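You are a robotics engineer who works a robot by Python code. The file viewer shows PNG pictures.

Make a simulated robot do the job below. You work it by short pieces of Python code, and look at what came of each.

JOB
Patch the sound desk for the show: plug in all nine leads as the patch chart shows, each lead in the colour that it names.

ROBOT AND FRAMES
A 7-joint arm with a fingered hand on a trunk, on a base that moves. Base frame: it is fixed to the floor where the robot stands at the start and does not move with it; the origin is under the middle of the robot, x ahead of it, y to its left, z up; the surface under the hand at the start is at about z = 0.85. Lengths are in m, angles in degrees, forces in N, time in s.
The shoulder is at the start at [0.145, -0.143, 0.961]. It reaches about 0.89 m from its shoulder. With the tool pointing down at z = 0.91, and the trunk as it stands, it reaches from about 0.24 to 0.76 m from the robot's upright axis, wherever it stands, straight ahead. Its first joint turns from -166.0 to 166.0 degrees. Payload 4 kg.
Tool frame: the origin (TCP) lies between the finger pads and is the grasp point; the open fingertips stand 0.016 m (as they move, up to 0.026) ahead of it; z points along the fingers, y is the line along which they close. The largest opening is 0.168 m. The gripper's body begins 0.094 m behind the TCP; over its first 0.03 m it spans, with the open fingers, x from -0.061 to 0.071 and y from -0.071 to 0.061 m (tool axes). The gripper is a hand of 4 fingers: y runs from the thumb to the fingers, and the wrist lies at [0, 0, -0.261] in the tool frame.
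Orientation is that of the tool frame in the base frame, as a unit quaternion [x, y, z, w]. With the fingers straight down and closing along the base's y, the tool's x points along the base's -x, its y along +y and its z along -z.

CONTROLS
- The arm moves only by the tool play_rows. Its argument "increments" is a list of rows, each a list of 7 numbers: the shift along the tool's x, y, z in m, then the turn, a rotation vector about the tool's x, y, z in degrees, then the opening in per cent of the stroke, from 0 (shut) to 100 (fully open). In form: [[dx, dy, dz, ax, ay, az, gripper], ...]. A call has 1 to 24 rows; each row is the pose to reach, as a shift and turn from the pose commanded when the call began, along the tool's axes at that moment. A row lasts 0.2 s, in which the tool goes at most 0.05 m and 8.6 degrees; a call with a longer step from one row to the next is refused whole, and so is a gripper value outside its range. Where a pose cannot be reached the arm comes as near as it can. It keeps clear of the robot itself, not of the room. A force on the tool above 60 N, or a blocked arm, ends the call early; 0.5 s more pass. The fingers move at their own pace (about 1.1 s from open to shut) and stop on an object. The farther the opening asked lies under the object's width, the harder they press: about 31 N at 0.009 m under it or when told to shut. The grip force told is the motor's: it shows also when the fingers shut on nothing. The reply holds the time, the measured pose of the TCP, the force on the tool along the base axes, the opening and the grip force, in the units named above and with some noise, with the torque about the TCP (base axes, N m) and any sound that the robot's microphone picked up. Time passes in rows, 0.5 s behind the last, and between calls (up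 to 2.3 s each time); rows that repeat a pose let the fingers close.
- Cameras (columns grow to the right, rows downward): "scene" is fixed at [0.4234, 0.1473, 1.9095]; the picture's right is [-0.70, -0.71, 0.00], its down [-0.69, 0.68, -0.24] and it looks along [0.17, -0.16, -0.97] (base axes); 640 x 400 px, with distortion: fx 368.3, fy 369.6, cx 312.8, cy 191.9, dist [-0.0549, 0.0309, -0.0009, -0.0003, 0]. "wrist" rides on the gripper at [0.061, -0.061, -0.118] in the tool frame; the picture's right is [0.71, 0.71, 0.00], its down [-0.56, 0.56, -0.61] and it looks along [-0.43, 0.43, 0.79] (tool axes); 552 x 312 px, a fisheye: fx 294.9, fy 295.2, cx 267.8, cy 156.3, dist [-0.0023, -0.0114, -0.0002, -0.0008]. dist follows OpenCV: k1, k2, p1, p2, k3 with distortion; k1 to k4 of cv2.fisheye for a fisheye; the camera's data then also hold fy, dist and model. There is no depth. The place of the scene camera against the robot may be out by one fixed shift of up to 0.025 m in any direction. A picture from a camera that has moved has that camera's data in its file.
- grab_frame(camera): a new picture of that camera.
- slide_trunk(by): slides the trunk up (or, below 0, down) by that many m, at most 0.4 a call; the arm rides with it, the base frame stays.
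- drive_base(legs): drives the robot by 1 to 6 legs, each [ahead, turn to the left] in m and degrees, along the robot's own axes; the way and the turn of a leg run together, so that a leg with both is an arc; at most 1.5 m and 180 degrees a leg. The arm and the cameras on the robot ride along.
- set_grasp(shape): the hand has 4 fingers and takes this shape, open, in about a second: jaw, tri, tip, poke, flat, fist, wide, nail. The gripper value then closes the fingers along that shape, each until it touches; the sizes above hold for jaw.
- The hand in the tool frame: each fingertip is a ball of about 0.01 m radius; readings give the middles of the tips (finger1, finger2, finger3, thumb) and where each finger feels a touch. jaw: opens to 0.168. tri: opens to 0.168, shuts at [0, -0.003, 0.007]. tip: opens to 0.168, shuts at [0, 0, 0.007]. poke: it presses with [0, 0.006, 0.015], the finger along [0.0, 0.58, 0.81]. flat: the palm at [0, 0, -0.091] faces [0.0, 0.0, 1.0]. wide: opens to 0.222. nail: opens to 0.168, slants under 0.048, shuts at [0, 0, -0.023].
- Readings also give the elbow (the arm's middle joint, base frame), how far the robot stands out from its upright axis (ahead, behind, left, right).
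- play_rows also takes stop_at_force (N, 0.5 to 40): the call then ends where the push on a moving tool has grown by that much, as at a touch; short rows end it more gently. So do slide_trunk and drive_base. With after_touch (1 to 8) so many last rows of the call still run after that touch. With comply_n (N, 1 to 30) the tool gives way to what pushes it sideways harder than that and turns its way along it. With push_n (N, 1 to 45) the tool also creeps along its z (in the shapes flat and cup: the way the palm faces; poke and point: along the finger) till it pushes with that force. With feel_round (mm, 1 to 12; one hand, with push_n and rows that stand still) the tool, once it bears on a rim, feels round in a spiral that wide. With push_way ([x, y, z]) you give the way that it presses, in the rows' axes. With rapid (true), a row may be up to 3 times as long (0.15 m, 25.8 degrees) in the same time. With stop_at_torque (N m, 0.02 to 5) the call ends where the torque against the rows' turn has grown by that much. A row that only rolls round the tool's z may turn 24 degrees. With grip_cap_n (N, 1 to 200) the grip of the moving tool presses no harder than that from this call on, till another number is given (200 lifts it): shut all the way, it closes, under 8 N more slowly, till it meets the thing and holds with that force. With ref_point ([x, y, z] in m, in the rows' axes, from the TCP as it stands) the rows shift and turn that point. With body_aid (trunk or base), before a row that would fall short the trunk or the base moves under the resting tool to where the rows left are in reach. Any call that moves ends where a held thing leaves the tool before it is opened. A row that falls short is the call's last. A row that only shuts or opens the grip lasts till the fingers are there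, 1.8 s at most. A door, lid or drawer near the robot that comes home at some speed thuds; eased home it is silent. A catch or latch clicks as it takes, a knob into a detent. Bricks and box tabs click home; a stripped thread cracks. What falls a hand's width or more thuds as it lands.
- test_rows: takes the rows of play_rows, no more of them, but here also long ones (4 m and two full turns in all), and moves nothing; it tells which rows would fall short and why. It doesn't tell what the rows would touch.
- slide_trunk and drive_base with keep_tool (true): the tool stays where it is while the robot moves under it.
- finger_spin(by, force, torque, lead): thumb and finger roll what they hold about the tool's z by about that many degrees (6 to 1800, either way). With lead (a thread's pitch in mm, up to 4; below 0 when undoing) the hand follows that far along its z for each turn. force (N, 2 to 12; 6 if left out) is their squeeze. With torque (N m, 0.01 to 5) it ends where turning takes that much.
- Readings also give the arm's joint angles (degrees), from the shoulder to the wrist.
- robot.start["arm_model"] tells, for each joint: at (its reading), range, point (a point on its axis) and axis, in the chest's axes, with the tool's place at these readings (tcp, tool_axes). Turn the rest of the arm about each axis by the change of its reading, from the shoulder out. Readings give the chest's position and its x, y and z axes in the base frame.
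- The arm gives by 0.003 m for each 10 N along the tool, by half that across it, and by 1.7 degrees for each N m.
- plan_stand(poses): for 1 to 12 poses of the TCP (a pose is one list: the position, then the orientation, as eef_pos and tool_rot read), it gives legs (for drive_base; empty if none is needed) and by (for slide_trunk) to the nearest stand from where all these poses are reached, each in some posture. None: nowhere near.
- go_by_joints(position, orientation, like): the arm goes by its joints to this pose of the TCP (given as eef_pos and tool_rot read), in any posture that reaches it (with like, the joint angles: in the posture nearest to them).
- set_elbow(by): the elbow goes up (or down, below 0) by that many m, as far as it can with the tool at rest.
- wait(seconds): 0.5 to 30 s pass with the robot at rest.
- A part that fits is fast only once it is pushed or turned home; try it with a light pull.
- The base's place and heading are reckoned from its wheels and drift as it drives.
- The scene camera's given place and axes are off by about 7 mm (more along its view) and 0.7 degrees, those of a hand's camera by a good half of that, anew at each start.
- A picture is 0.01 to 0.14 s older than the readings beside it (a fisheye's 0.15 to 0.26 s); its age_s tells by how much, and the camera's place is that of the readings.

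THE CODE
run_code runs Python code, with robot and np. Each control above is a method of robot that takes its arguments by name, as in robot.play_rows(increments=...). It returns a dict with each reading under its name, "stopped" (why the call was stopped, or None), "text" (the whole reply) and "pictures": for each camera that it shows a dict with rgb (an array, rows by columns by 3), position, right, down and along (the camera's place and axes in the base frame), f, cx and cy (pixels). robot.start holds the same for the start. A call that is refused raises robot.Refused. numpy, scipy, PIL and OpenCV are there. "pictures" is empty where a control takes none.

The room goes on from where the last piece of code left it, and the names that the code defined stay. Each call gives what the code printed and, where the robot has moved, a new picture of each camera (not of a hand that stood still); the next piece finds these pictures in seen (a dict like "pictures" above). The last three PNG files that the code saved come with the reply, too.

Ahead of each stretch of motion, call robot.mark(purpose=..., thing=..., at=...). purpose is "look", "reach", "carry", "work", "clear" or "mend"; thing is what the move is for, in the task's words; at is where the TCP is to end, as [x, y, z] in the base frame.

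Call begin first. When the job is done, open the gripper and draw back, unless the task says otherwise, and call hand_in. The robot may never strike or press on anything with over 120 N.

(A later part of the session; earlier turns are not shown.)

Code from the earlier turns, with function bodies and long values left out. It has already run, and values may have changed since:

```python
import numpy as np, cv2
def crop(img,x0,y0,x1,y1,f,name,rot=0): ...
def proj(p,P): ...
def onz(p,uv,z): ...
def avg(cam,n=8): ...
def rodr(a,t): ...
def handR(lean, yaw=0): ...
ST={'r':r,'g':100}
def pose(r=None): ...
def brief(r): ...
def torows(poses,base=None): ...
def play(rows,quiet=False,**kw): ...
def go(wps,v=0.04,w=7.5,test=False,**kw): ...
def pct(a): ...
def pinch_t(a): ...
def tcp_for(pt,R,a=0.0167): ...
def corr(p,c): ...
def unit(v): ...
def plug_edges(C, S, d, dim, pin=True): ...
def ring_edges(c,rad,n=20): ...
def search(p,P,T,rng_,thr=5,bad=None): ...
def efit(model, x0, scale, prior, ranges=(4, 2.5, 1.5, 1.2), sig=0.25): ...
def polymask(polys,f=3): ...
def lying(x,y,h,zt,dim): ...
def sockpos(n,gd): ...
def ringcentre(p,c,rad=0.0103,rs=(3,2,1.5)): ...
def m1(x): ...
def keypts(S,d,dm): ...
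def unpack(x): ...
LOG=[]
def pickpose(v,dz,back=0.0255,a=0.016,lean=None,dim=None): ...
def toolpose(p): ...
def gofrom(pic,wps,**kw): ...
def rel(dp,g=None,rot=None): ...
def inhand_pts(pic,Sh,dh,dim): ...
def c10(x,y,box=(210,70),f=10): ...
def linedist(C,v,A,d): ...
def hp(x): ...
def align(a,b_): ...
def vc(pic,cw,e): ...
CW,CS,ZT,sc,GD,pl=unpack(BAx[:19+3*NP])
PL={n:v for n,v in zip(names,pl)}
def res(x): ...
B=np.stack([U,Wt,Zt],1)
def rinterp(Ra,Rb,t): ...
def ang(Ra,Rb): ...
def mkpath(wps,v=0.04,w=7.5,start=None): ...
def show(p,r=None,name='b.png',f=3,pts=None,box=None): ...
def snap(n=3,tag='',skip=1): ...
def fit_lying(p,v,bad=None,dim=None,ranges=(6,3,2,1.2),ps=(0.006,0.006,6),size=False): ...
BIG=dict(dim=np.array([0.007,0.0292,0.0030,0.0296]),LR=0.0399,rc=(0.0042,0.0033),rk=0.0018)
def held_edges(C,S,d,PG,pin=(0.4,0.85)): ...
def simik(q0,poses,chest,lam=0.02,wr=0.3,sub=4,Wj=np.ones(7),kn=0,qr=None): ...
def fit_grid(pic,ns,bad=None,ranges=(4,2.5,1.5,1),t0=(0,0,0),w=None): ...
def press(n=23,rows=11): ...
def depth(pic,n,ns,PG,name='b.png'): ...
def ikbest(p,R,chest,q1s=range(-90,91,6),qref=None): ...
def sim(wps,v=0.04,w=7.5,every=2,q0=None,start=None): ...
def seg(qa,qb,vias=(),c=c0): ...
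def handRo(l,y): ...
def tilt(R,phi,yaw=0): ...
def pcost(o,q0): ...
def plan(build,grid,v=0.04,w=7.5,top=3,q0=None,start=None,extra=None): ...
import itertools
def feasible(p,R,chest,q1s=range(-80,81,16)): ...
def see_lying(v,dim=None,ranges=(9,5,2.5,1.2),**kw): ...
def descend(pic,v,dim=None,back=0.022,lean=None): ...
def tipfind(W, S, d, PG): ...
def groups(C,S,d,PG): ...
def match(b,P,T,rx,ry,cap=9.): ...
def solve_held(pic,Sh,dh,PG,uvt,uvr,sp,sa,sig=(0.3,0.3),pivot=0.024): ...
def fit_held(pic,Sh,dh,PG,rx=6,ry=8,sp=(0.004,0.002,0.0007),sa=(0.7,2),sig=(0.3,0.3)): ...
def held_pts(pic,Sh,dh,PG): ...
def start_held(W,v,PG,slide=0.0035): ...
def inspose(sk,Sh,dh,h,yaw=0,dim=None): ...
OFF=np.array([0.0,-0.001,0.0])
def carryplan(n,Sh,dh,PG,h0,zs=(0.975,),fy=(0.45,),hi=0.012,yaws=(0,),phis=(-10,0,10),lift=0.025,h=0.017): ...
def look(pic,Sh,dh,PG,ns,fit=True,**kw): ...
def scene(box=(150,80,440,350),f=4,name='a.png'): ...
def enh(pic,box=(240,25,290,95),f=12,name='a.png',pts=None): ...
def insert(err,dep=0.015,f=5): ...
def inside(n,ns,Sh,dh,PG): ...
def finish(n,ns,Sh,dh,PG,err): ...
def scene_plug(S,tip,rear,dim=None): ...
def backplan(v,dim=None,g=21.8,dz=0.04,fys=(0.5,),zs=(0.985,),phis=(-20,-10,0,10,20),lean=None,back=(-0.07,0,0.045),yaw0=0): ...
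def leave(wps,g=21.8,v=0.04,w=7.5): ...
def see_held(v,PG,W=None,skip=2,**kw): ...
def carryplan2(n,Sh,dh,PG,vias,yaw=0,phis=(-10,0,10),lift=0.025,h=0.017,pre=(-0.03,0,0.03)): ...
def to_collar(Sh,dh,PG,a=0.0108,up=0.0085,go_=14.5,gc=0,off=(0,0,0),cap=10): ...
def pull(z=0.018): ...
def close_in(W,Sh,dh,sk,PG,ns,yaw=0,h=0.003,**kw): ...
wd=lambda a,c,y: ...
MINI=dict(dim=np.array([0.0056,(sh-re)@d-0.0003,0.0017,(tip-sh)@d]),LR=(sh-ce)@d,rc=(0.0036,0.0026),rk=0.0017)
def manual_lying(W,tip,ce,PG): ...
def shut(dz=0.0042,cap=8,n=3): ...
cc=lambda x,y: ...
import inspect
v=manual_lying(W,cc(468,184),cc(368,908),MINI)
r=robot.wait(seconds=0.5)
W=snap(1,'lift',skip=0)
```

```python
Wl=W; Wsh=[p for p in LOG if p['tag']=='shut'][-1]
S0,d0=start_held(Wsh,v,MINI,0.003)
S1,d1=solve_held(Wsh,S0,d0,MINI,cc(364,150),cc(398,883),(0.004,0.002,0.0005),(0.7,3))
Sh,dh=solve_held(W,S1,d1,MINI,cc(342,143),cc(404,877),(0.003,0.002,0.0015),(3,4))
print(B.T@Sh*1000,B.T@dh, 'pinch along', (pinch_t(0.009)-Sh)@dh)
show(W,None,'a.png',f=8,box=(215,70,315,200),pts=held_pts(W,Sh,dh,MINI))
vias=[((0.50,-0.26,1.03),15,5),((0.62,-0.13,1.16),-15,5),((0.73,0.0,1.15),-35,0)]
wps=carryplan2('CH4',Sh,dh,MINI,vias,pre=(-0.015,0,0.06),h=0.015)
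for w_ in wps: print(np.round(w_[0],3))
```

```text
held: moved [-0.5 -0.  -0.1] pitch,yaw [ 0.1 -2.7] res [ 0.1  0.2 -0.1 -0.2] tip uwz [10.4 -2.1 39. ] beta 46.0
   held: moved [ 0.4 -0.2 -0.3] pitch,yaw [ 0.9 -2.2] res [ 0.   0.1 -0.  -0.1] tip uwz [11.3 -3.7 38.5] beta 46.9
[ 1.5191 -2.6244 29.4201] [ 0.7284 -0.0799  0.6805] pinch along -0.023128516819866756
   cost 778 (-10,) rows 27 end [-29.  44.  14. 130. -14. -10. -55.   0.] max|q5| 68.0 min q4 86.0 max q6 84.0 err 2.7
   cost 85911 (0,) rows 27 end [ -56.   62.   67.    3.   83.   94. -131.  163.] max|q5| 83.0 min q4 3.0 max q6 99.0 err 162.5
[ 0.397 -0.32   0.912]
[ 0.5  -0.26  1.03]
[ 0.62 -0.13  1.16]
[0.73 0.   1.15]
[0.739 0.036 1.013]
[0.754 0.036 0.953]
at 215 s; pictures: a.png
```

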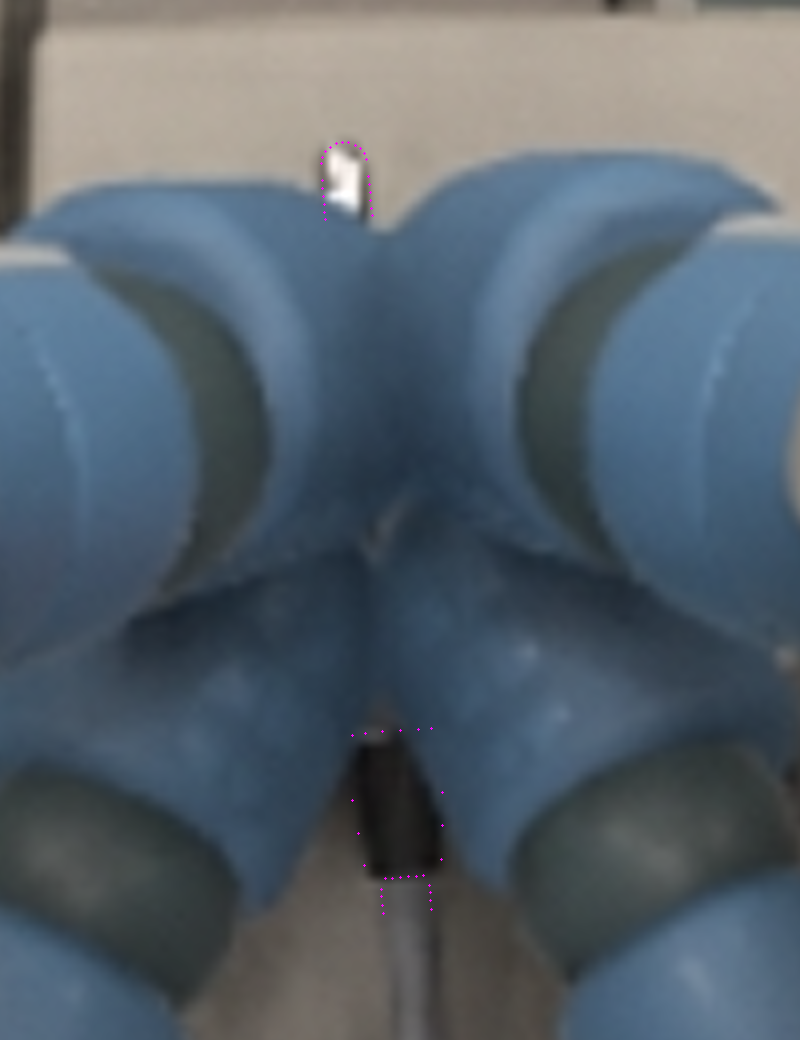

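```python
p0,R0_=pose(); sk=sockpos('CH4',GD)+OFF
def build(l1,ph1,l2,ph2,z2,l3):
    pi,Ri=inspose(sk,Sh,dh,0.015,0,MINI['dim'])
    return [(p0+[0.004,0,0.025],R0_,0,0.012),(np.array([0.50,-0.255,1.03]),tilt(handR(l1,5),ph1,5),0),(np.array([0.62,-0.12,z2]),tilt(handR(l2,5),ph2,5),0),(np.array([0.72,0.01,z2-0.01]),handR(l3,0),0),(pi+[-0.008,0,0.06],Ri,0),(pi,Ri,0,0.02)]
wps,o=plan(build,list(itertools.product((5,20),(-20,-10),(-25,-10),(-10,0),(1.15,),(-42,-32))),v=0.035,w=6.5,top=4)
np.set_printoptions(suppress=True,linewidth=150)
print(o.round(0))
```

```text
   cost 336 (5, -10, -25, -10, 1.15, -42) rows 28 end [-37.  55.  17. 127. -17.  -8. -57.   0.] max|q5| 69.0 min q4 90.0 max q6 68.0 err 0.0
   cost 339 (5, -20, -25, -10, 1.15, -42) rows 28 end [-33.  50.  16. 128. -16.  -9. -56.   0.] max|q5| 69.0 min q4 90.0 max q6 65.0 err 0.0
   cost 355 (20, -20, -25, -10, 1.15, -42) rows 27 end [-26.  40.  14. 132. -13. -11. -54.   0.] max|q5| 69.0 min q4 90.0 max q6 70.0 err 0.0
   cost 356 (5, -10, -25, -10, 1.15, -32) rows 28 end [-37.  56.  17. 126. -17.  -8. -57.   0.] max|q5| 69.0 min q4 90.0 max q6 68.0 err 0.0
[[   8.   29.   49.   90.   66.   63. -136.    0.]
 [   9.   27.   48.   90.   69.   64. -139.    0.]
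 [   8.   29.   45.   92.   68.   64. -139.    0.]
 [   3.   36.   37.   95.   60.   63. -136.    0.]
 [  -2.   42.   30.   98.   54.   63. -133.    0.]
 [  -6.   47.   24.  100.   48.   63. -130.    0.]
 [  -9.   51.   18.  101.   41.   63. -126.    0.]
 [ -13.   55.   13.  103.   33.   64. -121.    0.]
 [ -16.   58.    8.  104.   25.   63. -115.    0.]
 [ -17.   60.    4.  104.   18.   64. -110.    0.]
 [ -18.   62.    0.  104.   10.   66. -103.    0.]
 [ -19.   62.   -3.  103.    1.   68.  -96.    0.]
 [ -19.   63.   -6.  102.   -9.   68.  -87.    0.]
 [ -19.   62.   -9.  102.  -17.   67.  -78.    0.]
 [ -20.   62.  -11.  103.  -21.   63.  -72.    0.]
 [ -22.   61.  -11.  105.  -22.   59.  -68.    0.]
 [ -25.   59.  -11.  106.  -21.   54.  -63.    0.]
 [ -29.   57.  -10.  107.  -19.   49.  -59.    0.]
 [ -32.   56.   -8.  107.  -17.   44.  -55.    0.]
 [ -34.   55.   -7.  109.  -17.   38.  -52.    0.]
 [ -35.   55.   -6.  111.  -17.   33.  -50.    0.]
 [ -36.   55.   -3.  115.  -16.   25.  -51.    0.]
 [ -37.   55.    1.  121.  -16.   15.  -52.    0.]
 [ -37.   56.    5.  124.  -16.    6.  -54.    0.]
 [ -37.   56.    9.  126.  -17.    0.  -55.    0.]
 [ -37.   55.   13.  126.  -17.   -4.  -56.    0.]
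 [ -37.   55.   16.  126.  -17.   -7.  -57.    0.]
 [ -37.   55.   17.  127.  -17.   -8.  -57.    0.]]
at 215 s; pictures: none, as the robot has not moved
```

```python
robot.mark(purpose='carry',thing='grey lead, right plug to mixer CH 4',at=[float(x) for x in wps[-1][0]])
r=go(wps,v=0.035,w=6.5)
print('   tips uwz',(np.array(r['fingertips'])@B*1000).round(1).tolist())
W=snap(1,'over',skip=1)
show(W,None,'b.png',f=8,box=(215,70,315,200),pts=held_pts(W,Sh,dh,MINI))
S=scene()
```

```text
t 218.2 stop: None | p [0.5896, -0.1587, 1.1385] F [0.4, 0.5, -0.5] T [0.01, -0.01, 0.01] gap 0.0 gf 3.4 q [-19.5, 62.2, -8.8, 102.2, -15.3, 66.5, -78.6] chest z 1.0982
    joints allow a turn about the tool's z of: [250.0, -90.0]
    heard: thud
t 221.5 stop: None | p [0.7523, 0.0391, 0.9514] F [-0.1, -0.9, 1.1] T [0.01, 0.01, 0.02] gap 0.0 gf 3.2 q [-36.8, 55.4, 17.4, 127.0, -17.2, -8.9, -57.7] chest z 1.0978
    joints allow a turn about the tool's z of: [230.0, -120.0]
   tips uwz [[7.5, 7.6, 9.0], [-6.4, 6.9, 8.6], [-8.8, -8.9, 7.5], [6.1, -6.1, 7.6]]
at 221 s; pictures: scene, wrist, b.png, a.png
```

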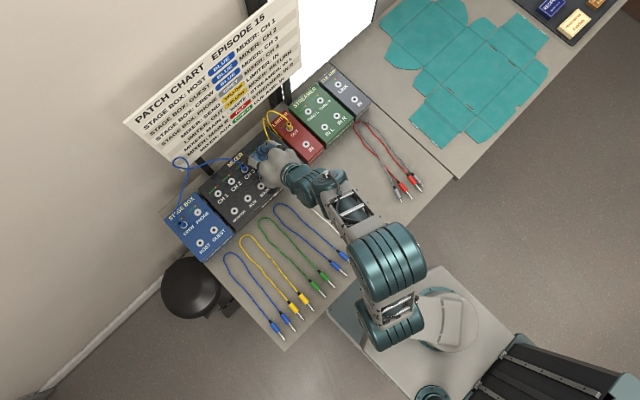

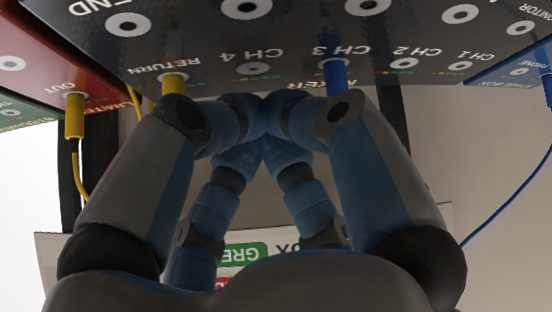

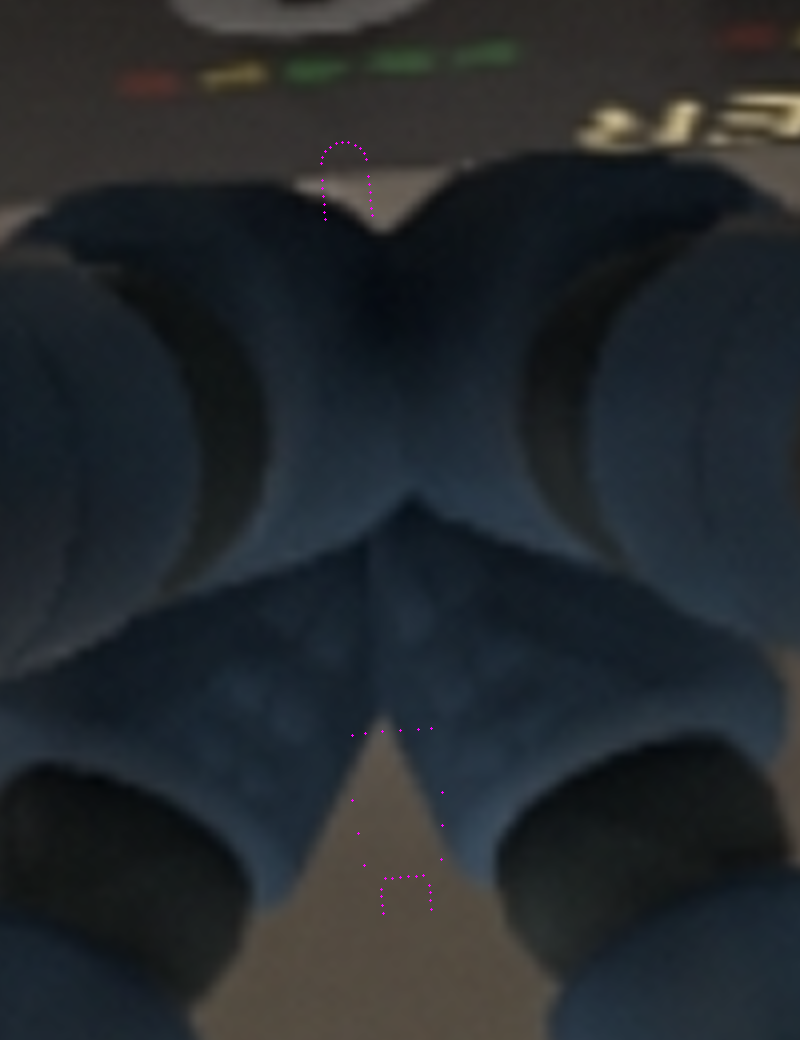

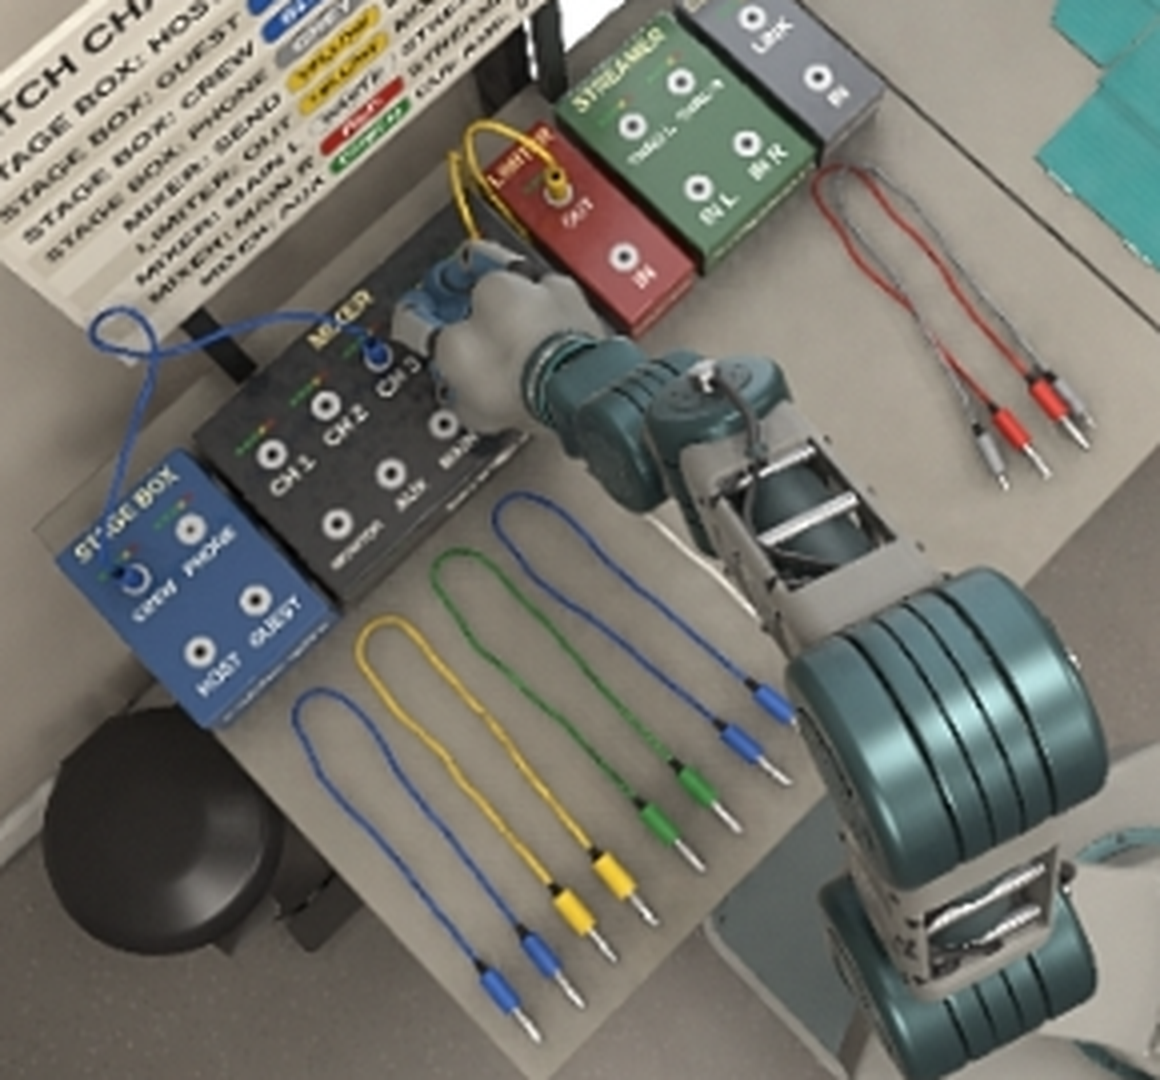

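```python
for i,p in enumerate(LOG):
    r=p['r']
    if p['tag'] in ('shut','lift','pre','over') or i>len(LOG)-22:
        t=[l for l in r['text'].split('\n') if l.startswith('touch')]
        tc=''
        if t:
            a=eval(t[0][6:].replace('-,','None,').replace(', -]',', None]'))
            tc=[None if x is None else (np.array(x)@B*1000).round(1).tolist() for x in a]
        print(i,p['tag'],r['clock'],'z',r['eef_pos'][2],'F',r['wrist_force'],'gf',r['finger_force'],'tips',(np.array(r['fingertips'])@B*1000).round(1).tolist(),'touch',tc)
S=avg('scene',3); crop(S['rgb'],340,105,440,210,10,'a.png')
print(robot.start.keys())
```

```text
0 pre 8.6 z 0.894 F [0.0, -0.8, -0.4] gf 0.0 tips [[19.7, 19.1, 7.2], [-19.9, 20.3, 7.3], [-19.2, -19.7, 6.6], [18.7, -19.2, 7.1]] touch 
2 shut 12.5 z 0.8765 F [0.2, 0.6, -0.3] gf 7.4 tips [[12.6, 12.6, 6.1], [-11.7, 12.9, 5.5], [-7.6, -7.5, 7.0], [5.2, -5.9, 7.7]] touch [[6.1, 14.1, 7.1], [-6.2, 14.4, 8.2], None, None]
3 lift 14.0 z 0.9281 F [-0.4, 0.1, 0.3] gf 7.3 tips [[12.6, 12.6, 6.1], [-11.7, 12.9, 5.5], [-7.6, -7.5, 7.0], [5.2, -5.9, 7.7]] touch [[6.5, 15.1, 8.3], [-6.6, 14.8, 8.2], None, None]
4 over 17.5 z 0.9894 F [0.1, 1.2, -0.6] gf 6.7 tips [[12.6, 12.6, 6.1], [-12.0, 12.9, 5.8], [-7.6, -7.5, 7.0], [5.2, -5.9, 7.7]] touch [[6.7, 14.5, 7.9], [-6.4, 14.7, 7.9], None, None]
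18 shut 64.0 z 0.8762 F [-1.0, -0.7, 2.6] gf 0.1 tips [[10.5, 10.4, 6.9], [-15.0, 14.7, 7.3], [-15.5, -14.5, 7.8], [11.5, -10.9, 7.0]] touch [None, [-18.7, 9.7, 14.1], [-18.8, -10.5, 14.0], None]
19 shut 64.0 z 0.8762 F [-1.0, -0.7, 2.6] gf 0.1 tips [[10.5, 10.4, 6.9], [-15.0, 14.7, 7.3], [-15.5, -14.5, 7.8], [11.5, -10.9, 7.0]] touch [None, [-18.7, 9.7, 14.1], [-18.8, -10.5, 14.0], None]
20 over 76.9 z 0.9722 F [0.5, 0.5, 0.1] gf 7.1 tips [[7.1, 6.5, 6.7], [-12.7, 13.4, 5.2], [-13.2, -13.9, 4.6], [7.4, -7.5, 6.3]] touch [None, [-14.7, 5.9, 6.0], [-15.8, -7.2, 7.4], None]
25 pre 107.9 z 0.9172 F [-0.4, 0.0, 0.4] gf 0.0 tips [[20.2, 19.9, 7.0], [-19.9, 19.0, 7.8], [-19.7, -20.4, 7.1], [20.0, -19.2, 7.4]] touch 
26 shut 116.5 z 0.8746 F [-0.2, -0.8, -0.1] gf 7.1 tips [[7.6, 8.0, 1.9], [-13.8, 12.8, 4.6], [-13.6, -13.1, 6.6], [10.9, -10.6, 4.7]] touch [None, [-14.5, 6.6, 7.4], [-15.2, -7.3, 7.0], None]
27 over 122.4 z 0.968 F [-1.0, 0.2, -0.1] gf 6.9 tips [[7.6, 8.0, 1.9], [-13.8, 12.8, 4.6], [-13.1, -13.4, 4.7], [10.9, -10.6, 4.7]] touch [None, [-14.6, 5.9, 7.0], [-15.3, -7.3, 7.2], None]
31 pre 144.5 z 0.9141 F [0.3, 0.6, -0.2] gf 0.1 tips [[19.9, 20.1, 6.9], [-20.0, 20.0, 6.4], [-20.0, -20.0, 6.3], [19.7, -19.3, 6.7]] touch 
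32 shut 148.3 z 0.8765 F [-0.2, -0.4, 1.2] gf 0.1 tips [[12.0, 11.5, 7.2], [-14.4, 15.2, 5.0], [-15.2, -15.1, 6.4], [11.7, -11.7, 7.1]] touch [None, [-18.6, 10.0, 12.6], [-18.2, -10.0, 13.3], None]
33 shut 149.7 z 0.8761 F [-0.7, -0.1, 0.1] gf 6.8 tips [[6.2, 6.9, 7.5], [-13.6, 14.1, 4.9], [-13.8, -13.4, 4.9], [6.9, -6.9, 6.8]] touch [None, [-14.2, 6.7, 7.4], [-15.0, -6.2, 7.3], None]
34 over 155.0 z 0.968 F [0.3, 0.1, -0.6] gf 6.8 tips [[6.2, 6.9, 7.5], [-13.6, 14.1, 4.9], [-12.2, -12.7, 5.4], [6.9, -6.9, 6.8]] touch [None, [-15.1, 6.1, 7.1], [-15.0, -6.8, 7.1], None]
35 near 159.1 z 0.9538 F [-0.5, -0.2, -0.3] gf 6.7 tips [[6.2, 6.9, 7.5], [-13.6, 14.1, 4.9], [-12.2, -12.7, 5.4], [6.9, -6.9, 6.8]] touch [None, [-14.1, 6.4, 8.1], [-14.5, -6.6, 7.1], None]
36 in 163.0 z 0.9389 F [-0.2, 0.1, 5.6] gf 7.2 tips [[6.2, 6.9, 7.5], [-13.6, 14.1, 4.9], [-12.2, -12.7, 5.4], [6.9, -6.9, 6.8]] touch [None, [-14.8, 6.3, 6.8], [-15.0, -5.8, 6.6], None]
37 home 171.6 z 0.939 F [-0.8, -0.1, -0.1] gf 7.3 tips [[7.1, 6.4, 6.2], [-10.6, 10.6, 5.8], [-9.3, -10.3, 5.6], [6.3, -6.6, 5.9]] touch [None, [-9.8, 4.0, 7.0], [-8.7, -3.0, 7.8], None]
38 pre 179.1 z 0.9126 F [0.1, -0.7, 0.9] gf 0.0 tips [[17.7, 18.1, 7.0], [-18.7, 18.7, 7.0], [-18.0, -18.9, 6.7], [18.1, -18.8, 7.0]] touch 
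39 shut 185.3 z 0.8739 F [-0.2, -0.4, 3.1] gf 4.8 tips [[8.4, 7.6, 6.9], [-13.4, 13.4, 6.4], [-8.8, -9.1, 7.7], [6.3, -5.6, 7.1]] touch [None, [-15.4, 8.3, 10.8], [-8.5, -4.0, 8.2], None]
40 shut 187.9 z 0.8757 F [0.3, 0.8, 0.0] gf 5.1 tips [[8.4, 7.6, 6.9], [-13.9, 14.7, 6.7], [-8.8, -9.1, 7.7], [6.3, -5.6, 7.1]] touch [None, [-15.4, 7.5, 8.7], [-7.4, -5.1, 9.4], None]
41 re 188.8 z 0.8785 F [-0.5, -0.1, -0.1] gf 0.1 tips [[16.5, 15.9, 6.4], [-16.4, 16.4, 6.8], [-16.4, -16.0, 7.0], [15.9, -16.5, 7.4]] touch 
42 shut 196.2 z 0.8748 F [0.0, -0.1, 0.0] gf 7.3 tips [[6.9, 6.9, 6.5], [-9.3, 10.5, 4.7], [-9.8, -10.2, 5.0], [5.9, -6.4, 6.1]] touch [None, [-11.1, 4.6, 11.0], [-10.7, -4.7, 9.2], None]
43 lift 197.2 z 0.8909 F [-0.4, -0.5, -0.5] gf 7.3 tips [[6.9, 6.9, 6.5], [-9.3, 10.5, 4.7], [-10.0, -9.5, 5.2], [5.9, -6.4, 6.1]] touch [None, [-11.5, 5.9, 14.0], [-10.3, -6.3, 12.0], None]
44 re 199.7 z 0.8768 F [-0.8, 0.2, 0.1] gf 0.0 tips [[14.1, 14.8, 7.0], [-16.2, 15.8, 7.3], [-15.3, -14.9, 7.1], [15.2, -14.9, 6.9]] touch 
45 shut 203.3 z 0.8738 F [0.4, 0.1, 4.2] gf 5.0 tips [[7.6, 7.2, 7.3], [-9.5, 9.1, 8.0], [-14.2, -13.1, 4.9], [7.1, -6.4, 7.0]] touch [None, [-10.5, 3.7, 9.8], [-13.9, -8.2, 9.6], None]
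46 re 204.6 z 0.8781 F [-0.3, -0.1, -0.6] gf 0.1 tips [[15.8, 15.7, 5.9], [-15.0, 15.7, 7.3], [-15.6, -16.1, 7.3], [15.1, -15.6, 7.0]] touch 
47 shut 208.2 z 0.8737 F [-0.1, 0.7, 2.0] gf 3.5 tips [[7.8, 7.6, 7.4], [-13.4, 13.6, 7.8], [-8.8, -8.9, 8.2], [7.7, -7.7, 6.9]] touch [None, [-15.2, 7.8, 11.5], [-7.8, -4.5, 9.2], None]
48 re 209.1 z 0.8788 F [-0.2, 0.5, -0.1] gf 0.1 tips [[14.8, 14.6, 5.8], [-15.4, 15.0, 7.1], [-14.8, -14.7, 6.3], [15.3, -14.3, 6.6]] touch 
49 pre 209.1 z 0.8788 F [-0.2, 0.5, -0.1] gf 0.1 tips [[14.8, 14.6, 5.8], [-15.4, 15.0, 7.1], [-14.8, -14.7, 6.3], [15.3, -14.3, 6.6]] touch 
50 pre 210.4 z 0.8765 F [-0.6, 0.2, 0.2] gf 0.1 tips [[15.1, 15.1, 7.4], [-15.4, 15.0, 7.1], [-14.8, -14.7, 6.3], [15.3, -14.3, 6.6]] touch 
51 shut 212.3 z 0.8771 F [2.7, -0.2, 7.0] gf 4.2 tips [[8.0, 8.1, 7.6], [-10.2, 9.5, 10.2], [-11.3, -11.0, 9.9], [6.1, -6.1, 7.6]] touch [None, [-12.4, 5.2, 11.9], [-13.0, -4.9, 11.6], None]
52 lift 214.3 z 0.8875 F [-1.0, -0.4, -0.1] gf 3.3 tips [[8.0, 8.1, 7.6], [-7.6, 9.2, 9.4], [-10.0, -9.8, 9.0], [6.1, -6.1, 7.6]] touch [None, [-9.5, 5.1, 14.7], [-11.5, -6.1, 14.6], None]
53 lift 214.8 z 0.8875 F [-0.6, -0.3, 0.2] gf 3.2 tips [[8.0, 8.1, 7.6], [-7.6, 9.2, 9.4], [-10.0, -9.8, 9.0], [6.1, -6.1, 7.6]] touch [None, [-8.8, 5.4, 15.4], [-11.8, -6.0, 14.9], None]
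54 over 221.5 z 0.9514 F [-0.1, -0.9, 1.1] gf 3.2 tips [[7.5, 7.6, 9.0], [-6.4, 6.9, 8.6], [-8.8, -8.9, 7.5], [6.1, -6.1, 7.6]] touch 
dict_keys(['stopped', 'text', 'clock', 'eef_pos', 'tool_rot', 'wrist_force', 'ft_torque', 'finger_gap', 'finger_force', 'shape', 'fingertips', 'joint angles', 'elbow', 'trunk travel left (down, up)', 'robot x, y, heading', 'stands out', 'chest position', 'chest axes', 'pictures', 'arm_model'])
at 221 s; pictures: a.png
```

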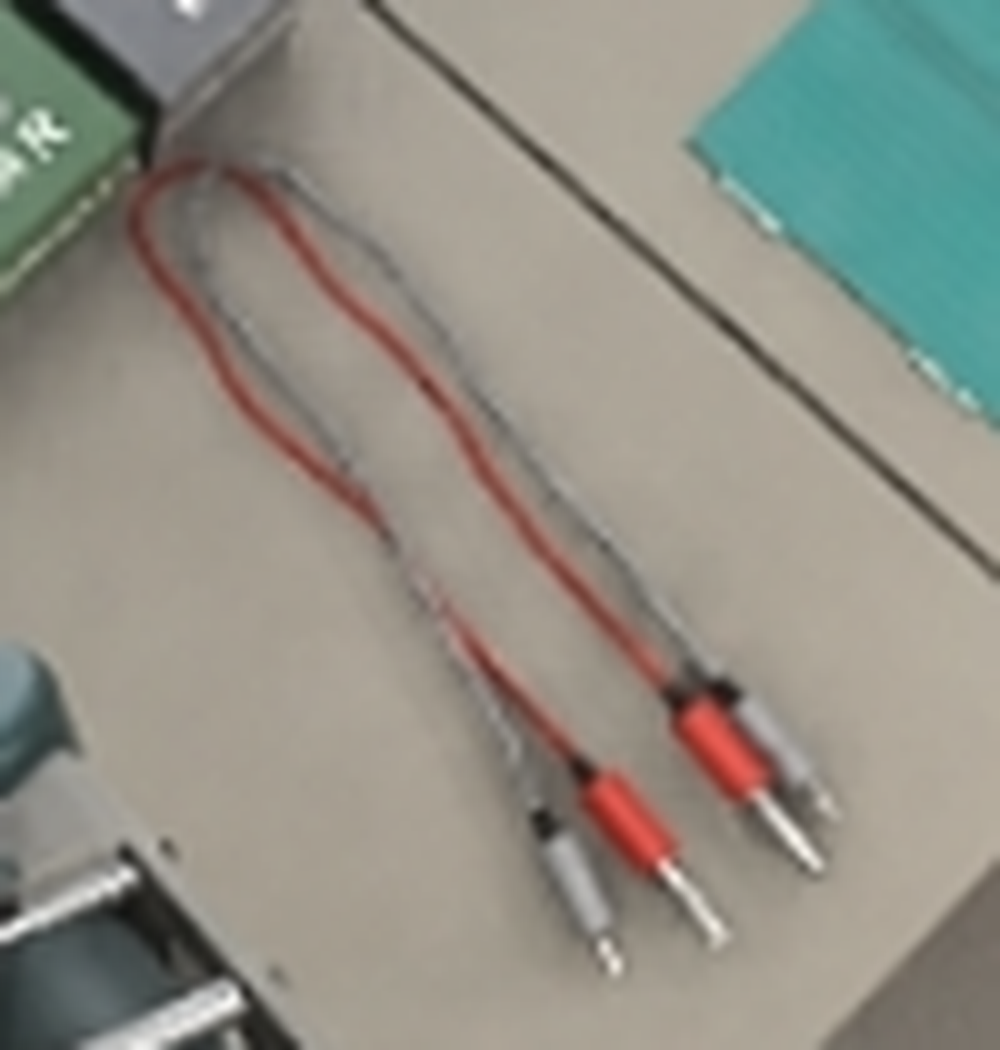

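```python
cs=lambda x,y:c10(x,y,(340,105),10)
s_=corr(S,CS)
def scene_manual(S,tip,ce,PG):
    s_=corr(S,CS); t,c=onz(s_,[tip,ce],ZT+PG['dim'][0]); d=unit((t-c)*[1,1,0]); Sx=(t-d*PG['dim'][3]+c+d*PG['LR'])/2
    v=np.r_[Sx[:2],np.degrees(np.arctan2(-d[1],-d[0]))]; print('   scene manual',v.round(4),'len',round(float((t-c)@d),4)); return v
vG=scene_manual(S,cs(619,974),cs(537,808),MINI); vG2=scene_manual(S,cs(835,814),cs(713,680),MINI)
vR1=scene_manual(S,cs(722,944),cs(572,758),BIG); vR2=scene_manual(S,cs(822,870),cs(665,685),BIG)
print(PL['R1'],PL['R2'])
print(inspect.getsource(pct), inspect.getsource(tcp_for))
# zoom of the finger in an open picture for its link directions
print(robot.start['arm_model'].keys())
```

```text
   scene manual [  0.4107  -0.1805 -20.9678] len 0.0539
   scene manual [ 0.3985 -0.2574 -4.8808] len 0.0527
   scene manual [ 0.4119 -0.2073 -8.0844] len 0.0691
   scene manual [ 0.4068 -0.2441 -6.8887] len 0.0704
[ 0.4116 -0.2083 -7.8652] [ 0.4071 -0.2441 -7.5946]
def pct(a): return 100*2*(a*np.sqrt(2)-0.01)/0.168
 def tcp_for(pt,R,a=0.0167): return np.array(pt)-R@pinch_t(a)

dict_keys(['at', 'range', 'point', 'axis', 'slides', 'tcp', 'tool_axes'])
at 221 s; pictures: none, as the robot has not moved
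```

```python
def backplan2(v,dim,g,dz,back,lean,a=0.015,fys=(0.5,),zs=(0.99,),phis=(-20,-10,0,10),bk=(-0.07,0,0.045),g0=None,mids=(-8,8)):
    p0,R0_=pose(); pB,RB=pickpose(v,dz,back,a,lean,dim); bk=np.array(bk); g0=ST['g'] if g0 is None else g0
    def build(z,f,ph,ml):
        a_=p0+bk; m=a_+(pB-a_)*[0.55,f,0]; m[2]=z; hm=v[2]/2
        return [(p0+bk*0.07,R0_,g0,0.008),(a_,handR(-40,0),g0,0.035),(m,tilt(handR(ml,hm),ph,hm),g),(pB,RB,g)]
    return plan(build,list(itertools.product(zs,fys,phis,mids)),top=3)
wps,o=backplan2(vG,MINI['dim'],16,0.035,0.011,20)
print(o.round(0)[::2])
# posture check for the later pick at lean 44
vN=np.array([0.408,-0.148,-18.]); pN,RN=pickpose(vN,0.002,0.024,0.0124,44,MINI['dim'])
ps=mkpath([(pN,RN,10)],start=(wps[-1][0],wps[-1][1])); print(simik(o[-1,:7],ps,np.array(ST['r']['chest position']),sub=2).round(0))
```

```text
cost 165 (0.99, 0.5, -10, -8) rows 14 end [-15.  62.  16. 122.  17.  58. -85.   0.] max|q5| 17.0 min q4 122.0 max q6 58.0 err 0.0
   cost 167 (0.99, 0.5, 0, -8) rows 14 end [-13.  60.  16. 123.  17.  58. -84.   0.] max|q5| 17.0 min q4 123.0 max q6 60.0 err 0.0
   cost 180 (0.99, 0.5, -20, -8) rows 15 end [-16.  63.  17. 121.  17.  59. -85.   0.] max|q5| 25.0 min q4 121.0 max q6 59.0 err 0.0
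[[-37.  56.  17. 128. -17.  -9. -58.   0.]
 [-40.  58.   3. 132. -13.   6. -57.   0.]
 [-42.  59.  -5. 132.  -6.  23. -56.   0.]
 [-40.  61.  -7. 130.   2.  39. -61.   0.]
 [-36.  62.  -6. 127.  11.  50. -69.   0.]
 [-26.  64.   0. 126.  10.  57. -76.   0.]
 [-17.  63.  13. 123.  15.  58. -83.   0.]]
[[-14.  59.  20. 120.  19.  60. -85.   0.]
 [-13.  54.  26. 116.  24.  64. -85.   0.]
 [-11.  48.  32. 112.  28.  68. -86.   0.]
 [ -9.  42.  38. 107.  32.  72. -87.   0.]
 [ -8.  39.  41. 105.  34.  74. -87.   0.]]
at 221 s; pictures: none, as the robot has not moved
```

```python
robot.mark(purpose='mend',thing='grey lead, fallen plug',at=[float(x) for x in wps[-1][0]])
r=go(wps,grip_cap_n=7)
W=snap(2,'pre',skip=1); b=corr(W,CW)
show(b,None,'b.png',f=6,box=(190,60,330,230),pts=proj(b,plug_edges(b['position'],*lying(*vG,ZT,MINI['dim']),MINI['dim'])[0]))
```

```text
t 224.7 stop: None | p [0.409, -0.1791, 0.9088] F [0.1, -0.8, 0.5] T [-0.02, -0.01, 0.04] gap 0.0273 gf 0.0 q [-14.8, 62.4, 16.2, 122.0, 17.4, 58.8, -85.1] chest z 1.0979
    joints allow a turn about the tool's z of: [320.0, -130.0]
at 225 s; pictures: scene, wrist, b.png
```

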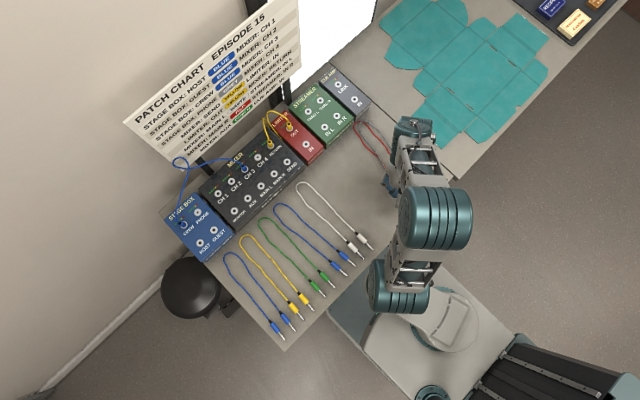

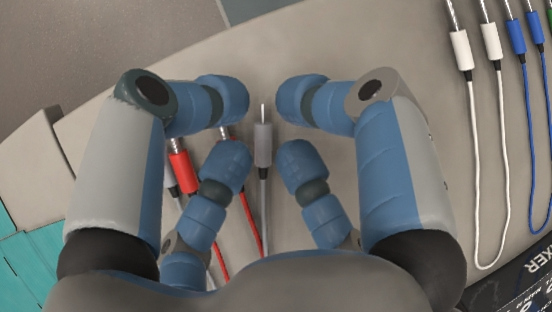

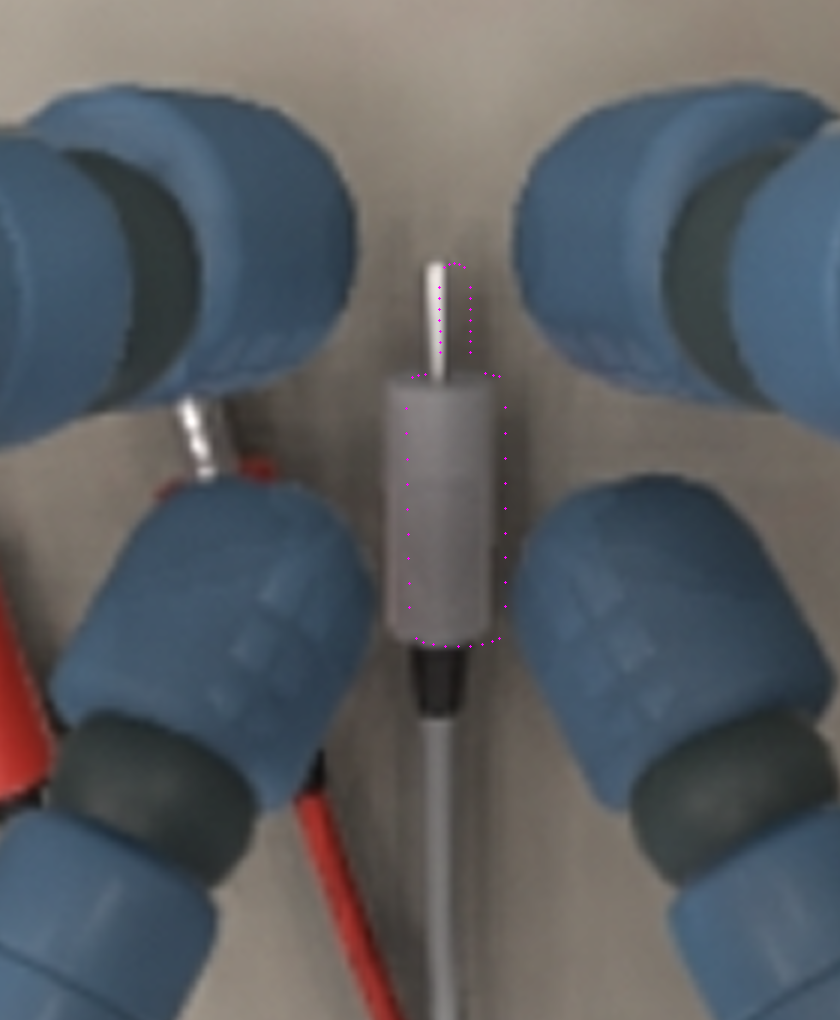

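```python
c6=lambda x,y:c10(x,y,(190,60),6)
vG=manual_lying(W,c6(437,260),c6(439,716),MINI)
v2,sd,q=fit_lying(W,vG,None,MINI['dim'],ranges=(1.5,1,1)); print(v2,q)
print('red collar end',onz(b,c6(312,792),ZT+0.007),'red pin base',onz(b,c6(212,478),ZT+0.007))
p1,R1=pickpose(vG,0.014,0.011,0.0103,20,MINI['dim']); p2,_=pickpose(vG,0.004,0.011,0.0103,20,MINI['dim'])
robot.mark(purpose='mend',thing='grey lead, fallen plug',at=[float(x) for x in p2])
r=gofrom(W,[(p1,R1,5.4,0.006),(p2,R1,5.4,0.002)],stop_at_force=1.5)
print('   tips uwz',(np.array(r['fingertips'])@B*1000).round(1).tolist())
W=snap(1,'vee',skip=0); show(W,None,'b.png',f=6,box=(190,60,330,230))
```

```text
manual [  0.4098  -0.1823 -21.3604] length 0.0536 0.0533
[  0.4099  -0.1822 -22.8517] (29, 0.3)
red collar end [ 0.4508 -0.2148  0.8566] red pin base [ 0.4106 -0.2102  0.8566]
t 226.9 stop: stopped in row 8: the force on the tool changed by as much as was asked; the commanded pose now lies on the row's line, as far along as the tool got | p [0.4141, -0.1838, 0.8789] F [-0.1, -0.2, 0.1] T [0.01, 0.02, -0.02] gap 0.0098 gf 0.2 q [-14.1, 62.0, 21.4, 121.8, 15.2, 53.8, -82.4] chest z 1.0979
    joints allow a turn about the tool's z of: [260.0, -100.0]
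    stopped in row 8: the force on the tool changed by as much as was asked; the commanded pose now lies on the row's line, as far along as the tool got
   tips uwz [[9.1, 9.4, 6.5], [-10.8, 10.7, 6.6], [-10.3, -10.9, 6.4], [9.7, -10.8, 7.7]]
at 227 s; pictures: scene, wrist, b.png
```

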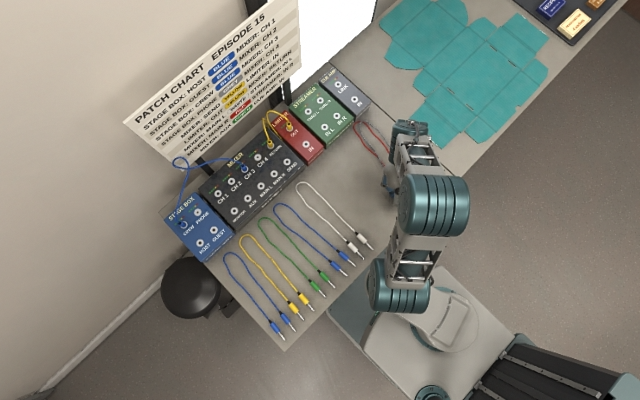

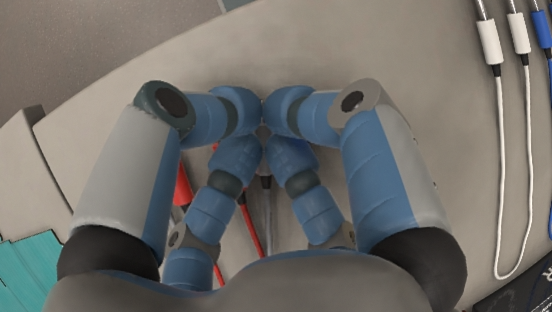

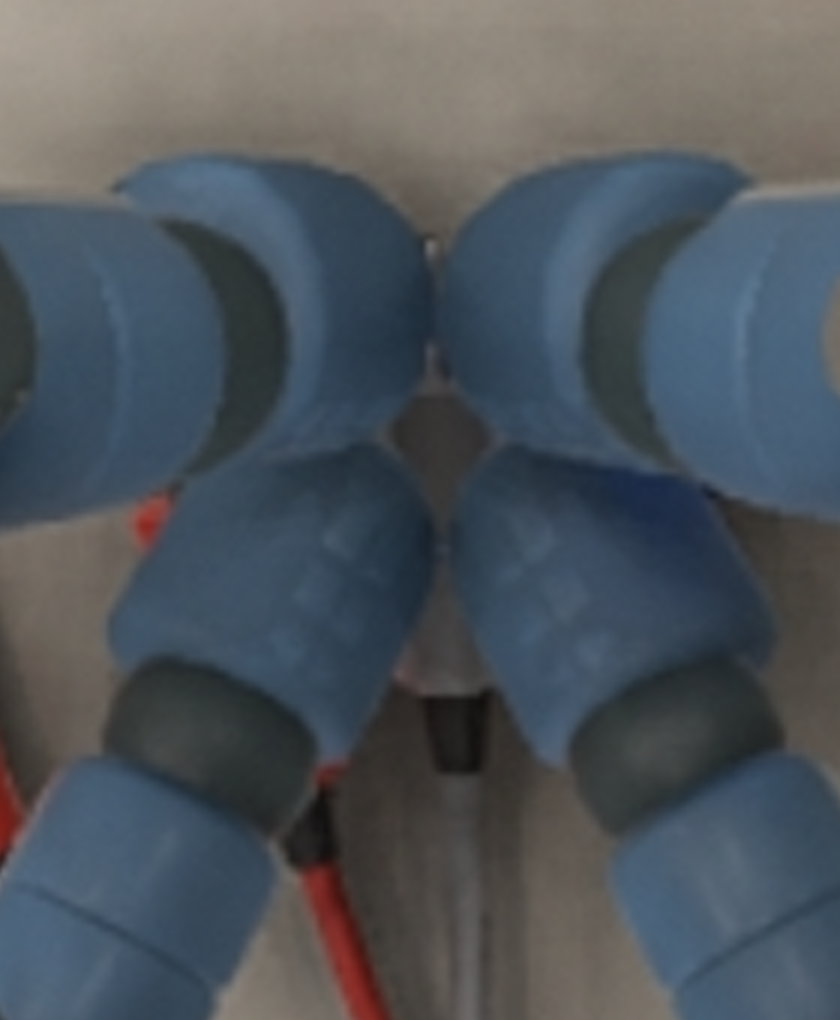

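```python
def touches(r=None):
    r=r or ST['r']; t=[l for l in r['text'].split('\n') if l.startswith('touch')]
    T=np.array(r['fingertips']); p,R=pose(r); out=[]
    a=eval(t[0][6:].replace('-,','None,').replace(', -]',', None]')) if t else [None]*4
    for i,x in enumerate(a):
        if x is not None:
            o=R@(np.array(x)-T[i])*1000; out.append((i,o.round(1).tolist(),'theta',round(float(np.degrees(np.arctan2(-o[2],np.hypot(o[0],o[1])))))))
    print('   tips uwz',(T@B*1000).round(1).tolist(),'ball h',((p+T@R.T)[:,2]*1000-ZT*1000).round(1),'a_eff',round(float(np.linalg.norm(T[1]-T[2]))*500,1),'\n   touch offsets',out)
_,R=pose(); r=play([rel([0,0,0])]*3,push_n=2.5,push_way=(R.T@[0,0,-1.]).tolist()); touches()
```

```text
t 227.9 stop: None | p [0.4151, -0.1845, 0.8775] F [-0.2, 0.3, 0.3] T [0.0, 0.01, 0.0] gap 0.0102 gf 0.1 q [-14.1, 62.0, 21.7, 121.9, 15.0, 53.4, -82.2] chest z 1.0979
    mean force: [0.14, 0.33, 0.36]
    touch: [-, -, [-0.0182, -0.0015, 0.0137], -]
    joints allow a turn about the tool's z of: [260.0, -100.0]
   tips uwz [[9.1, 9.4, 6.5], [-10.8, 10.5, 6.9], [-9.1, -10.4, 7.0], [9.7, -10.8, 7.7]] ball h [24.9 17.7 18.3 24. ] a_eff 10.5 
   touch offsets [(2, [-1.1, -3.4, -7.2], 'theta', 64)]
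at 228 s; pictures: scene, wrist
```

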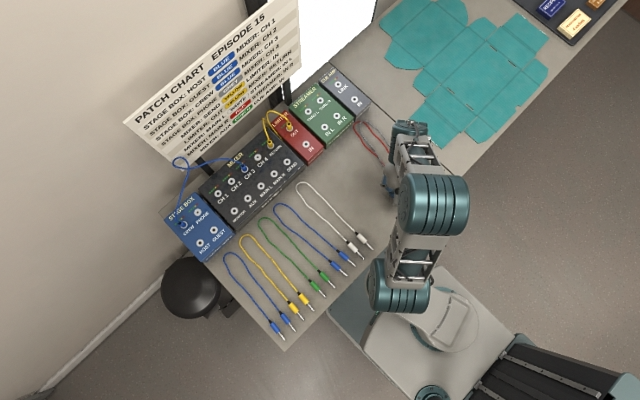

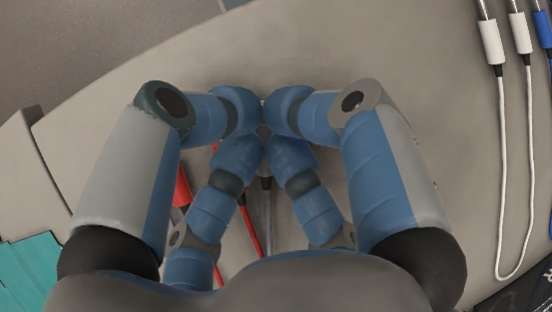

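```python
W=snap(1,'vee',skip=0); pw,Rw=toolpose(W)
h=-22.5; ax=np.array([np.cos(np.radians(h)),np.sin(np.radians(h)),0]); c=np.array([0.4098,-0.1823,ZT+0.0056])
Q=rodr(ax,np.radians(-12)); p2=c+Q@(pw-[0,0,0.0012]-c)-ax*0.003; R2=Q@Rw
r=gofrom(W,[(p2,R2,5.4,0.003)],w=5)
_,R=pose(); r=play([rel([0,0,0])]*4,push_n=2.5,push_way=(R.T@[0,0,-1.]).tolist()); touches()
W=snap(1,'vee',skip=0); show(W,None,'b.png',f=6,box=(190,60,330,230))
```

```text
t 229.6 stop: None | p [0.4131, -0.1783, 0.876] F [0.5, 0.8, 1.1] T [-0.03, -0.01, 0.0] gap 0.0105 gf 0.1 q [-20.4, 58.7, 22.2, 124.2, 25.2, 47.3, -76.1] chest z 1.0979
    touch: [-, -, [-0.0126, 0.0066, 0.013], -]
    joints allow a turn about the tool's z of: [260.0, -130.0]
t 230.6 stop: None | p [0.413, -0.1782, 0.8755] F [0.1, -1.0, 1.7] T [-0.02, -0.01, -0.03] gap 0.0105 gf 0.0 q [-20.4, 58.7, 22.3, 124.2, 25.1, 47.3, -76.0] chest z 1.0979
    mean force: [-0.1, 0.07, 1.24]
    touch: [-, [-0.0064, 0.0108, 0.012], [-0.0125, 0.005, 0.0118], -]
    joints allow a turn about the tool's z of: [260.0, -130.0]
   tips uwz [[9.1, 9.4, 6.5], [-9.8, 9.3, 6.4], [-9.1, -10.4, 7.0], [9.7, -10.8, 7.7]] ball h [21.1 14.8 18.6 24.4] a_eff 9.9 
   touch offsets [(1, [-2.4, -7.0, -4.6], 'theta', 32), (2, [2.7, 3.0, -6.6], 'theta', 58)]
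at 231 s; pictures: scene, wrist, b.png
```

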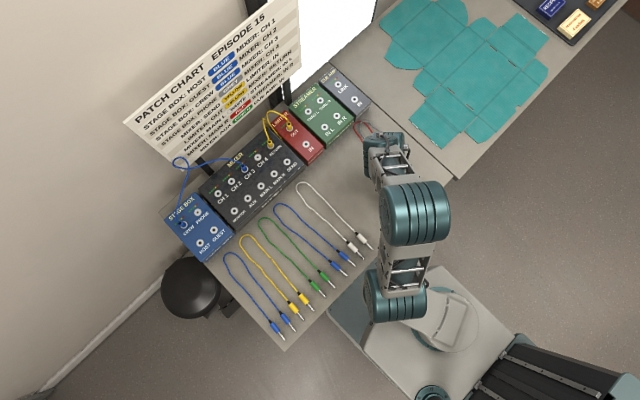

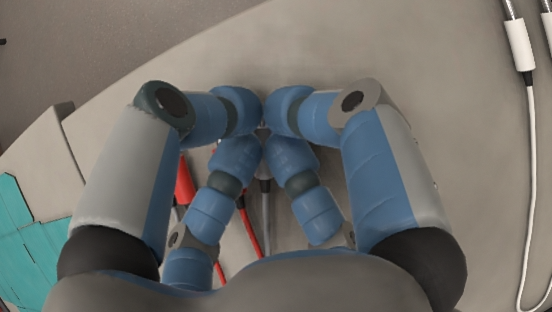

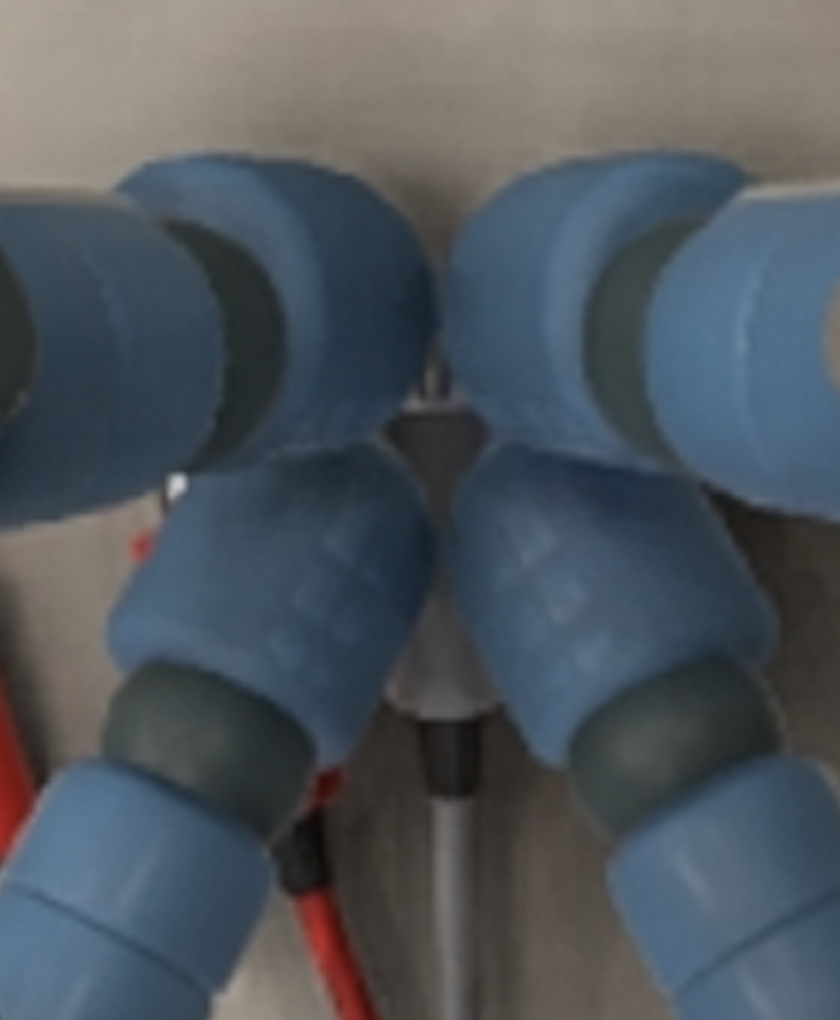

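```python
D=np.array([-0.031,0.026,0]); p,R=pose()
robot.mark(purpose='mend',thing='grey lead, fallen plug',at=[float(x) for x in p+D])
r=play([rel(D*f) for f in (0.08,0.22,0.39,0.56,0.73,0.89,1.0)],push_n=2.0,push_way=(R.T@[0,0,-1.]).tolist()); touches()
W=snap(1,'vee',skip=0); show(W,None,'b.png',f=6,box=(190,60,330,230))
```

```text
t 232.5 stop: None | p [0.3813, -0.1532, 0.8773] F [0.6, 0.2, 1.4] T [0.0, -0.05, 0.0] gap 0.0104 gf 0.0 q [-23.4, 62.6, 17.2, 132.5, 24.0, 44.0, -75.1] chest z 1.0979
    touch: [-, [-0.0059, 0.0111, 0.0129], [-0.0125, 0.0063, 0.0121], -]
    joints allow a turn about the tool's z of: [250.0, -110.0]
   tips uwz [[9.1, 9.4, 6.5], [-10.0, 10.8, 6.7], [-10.5, -10.9, 7.4], [9.7, -10.8, 7.7]] ball h [22.9 16.  19.7 26.2] a_eff 10.9 
   touch offsets [(1, [-3.3, -7.7, -4.9], 'theta', 30), (2, [2.9, 4.5, -6.6], 'theta', 51)]
at 233 s; pictures: scene, wrist, b.png
```

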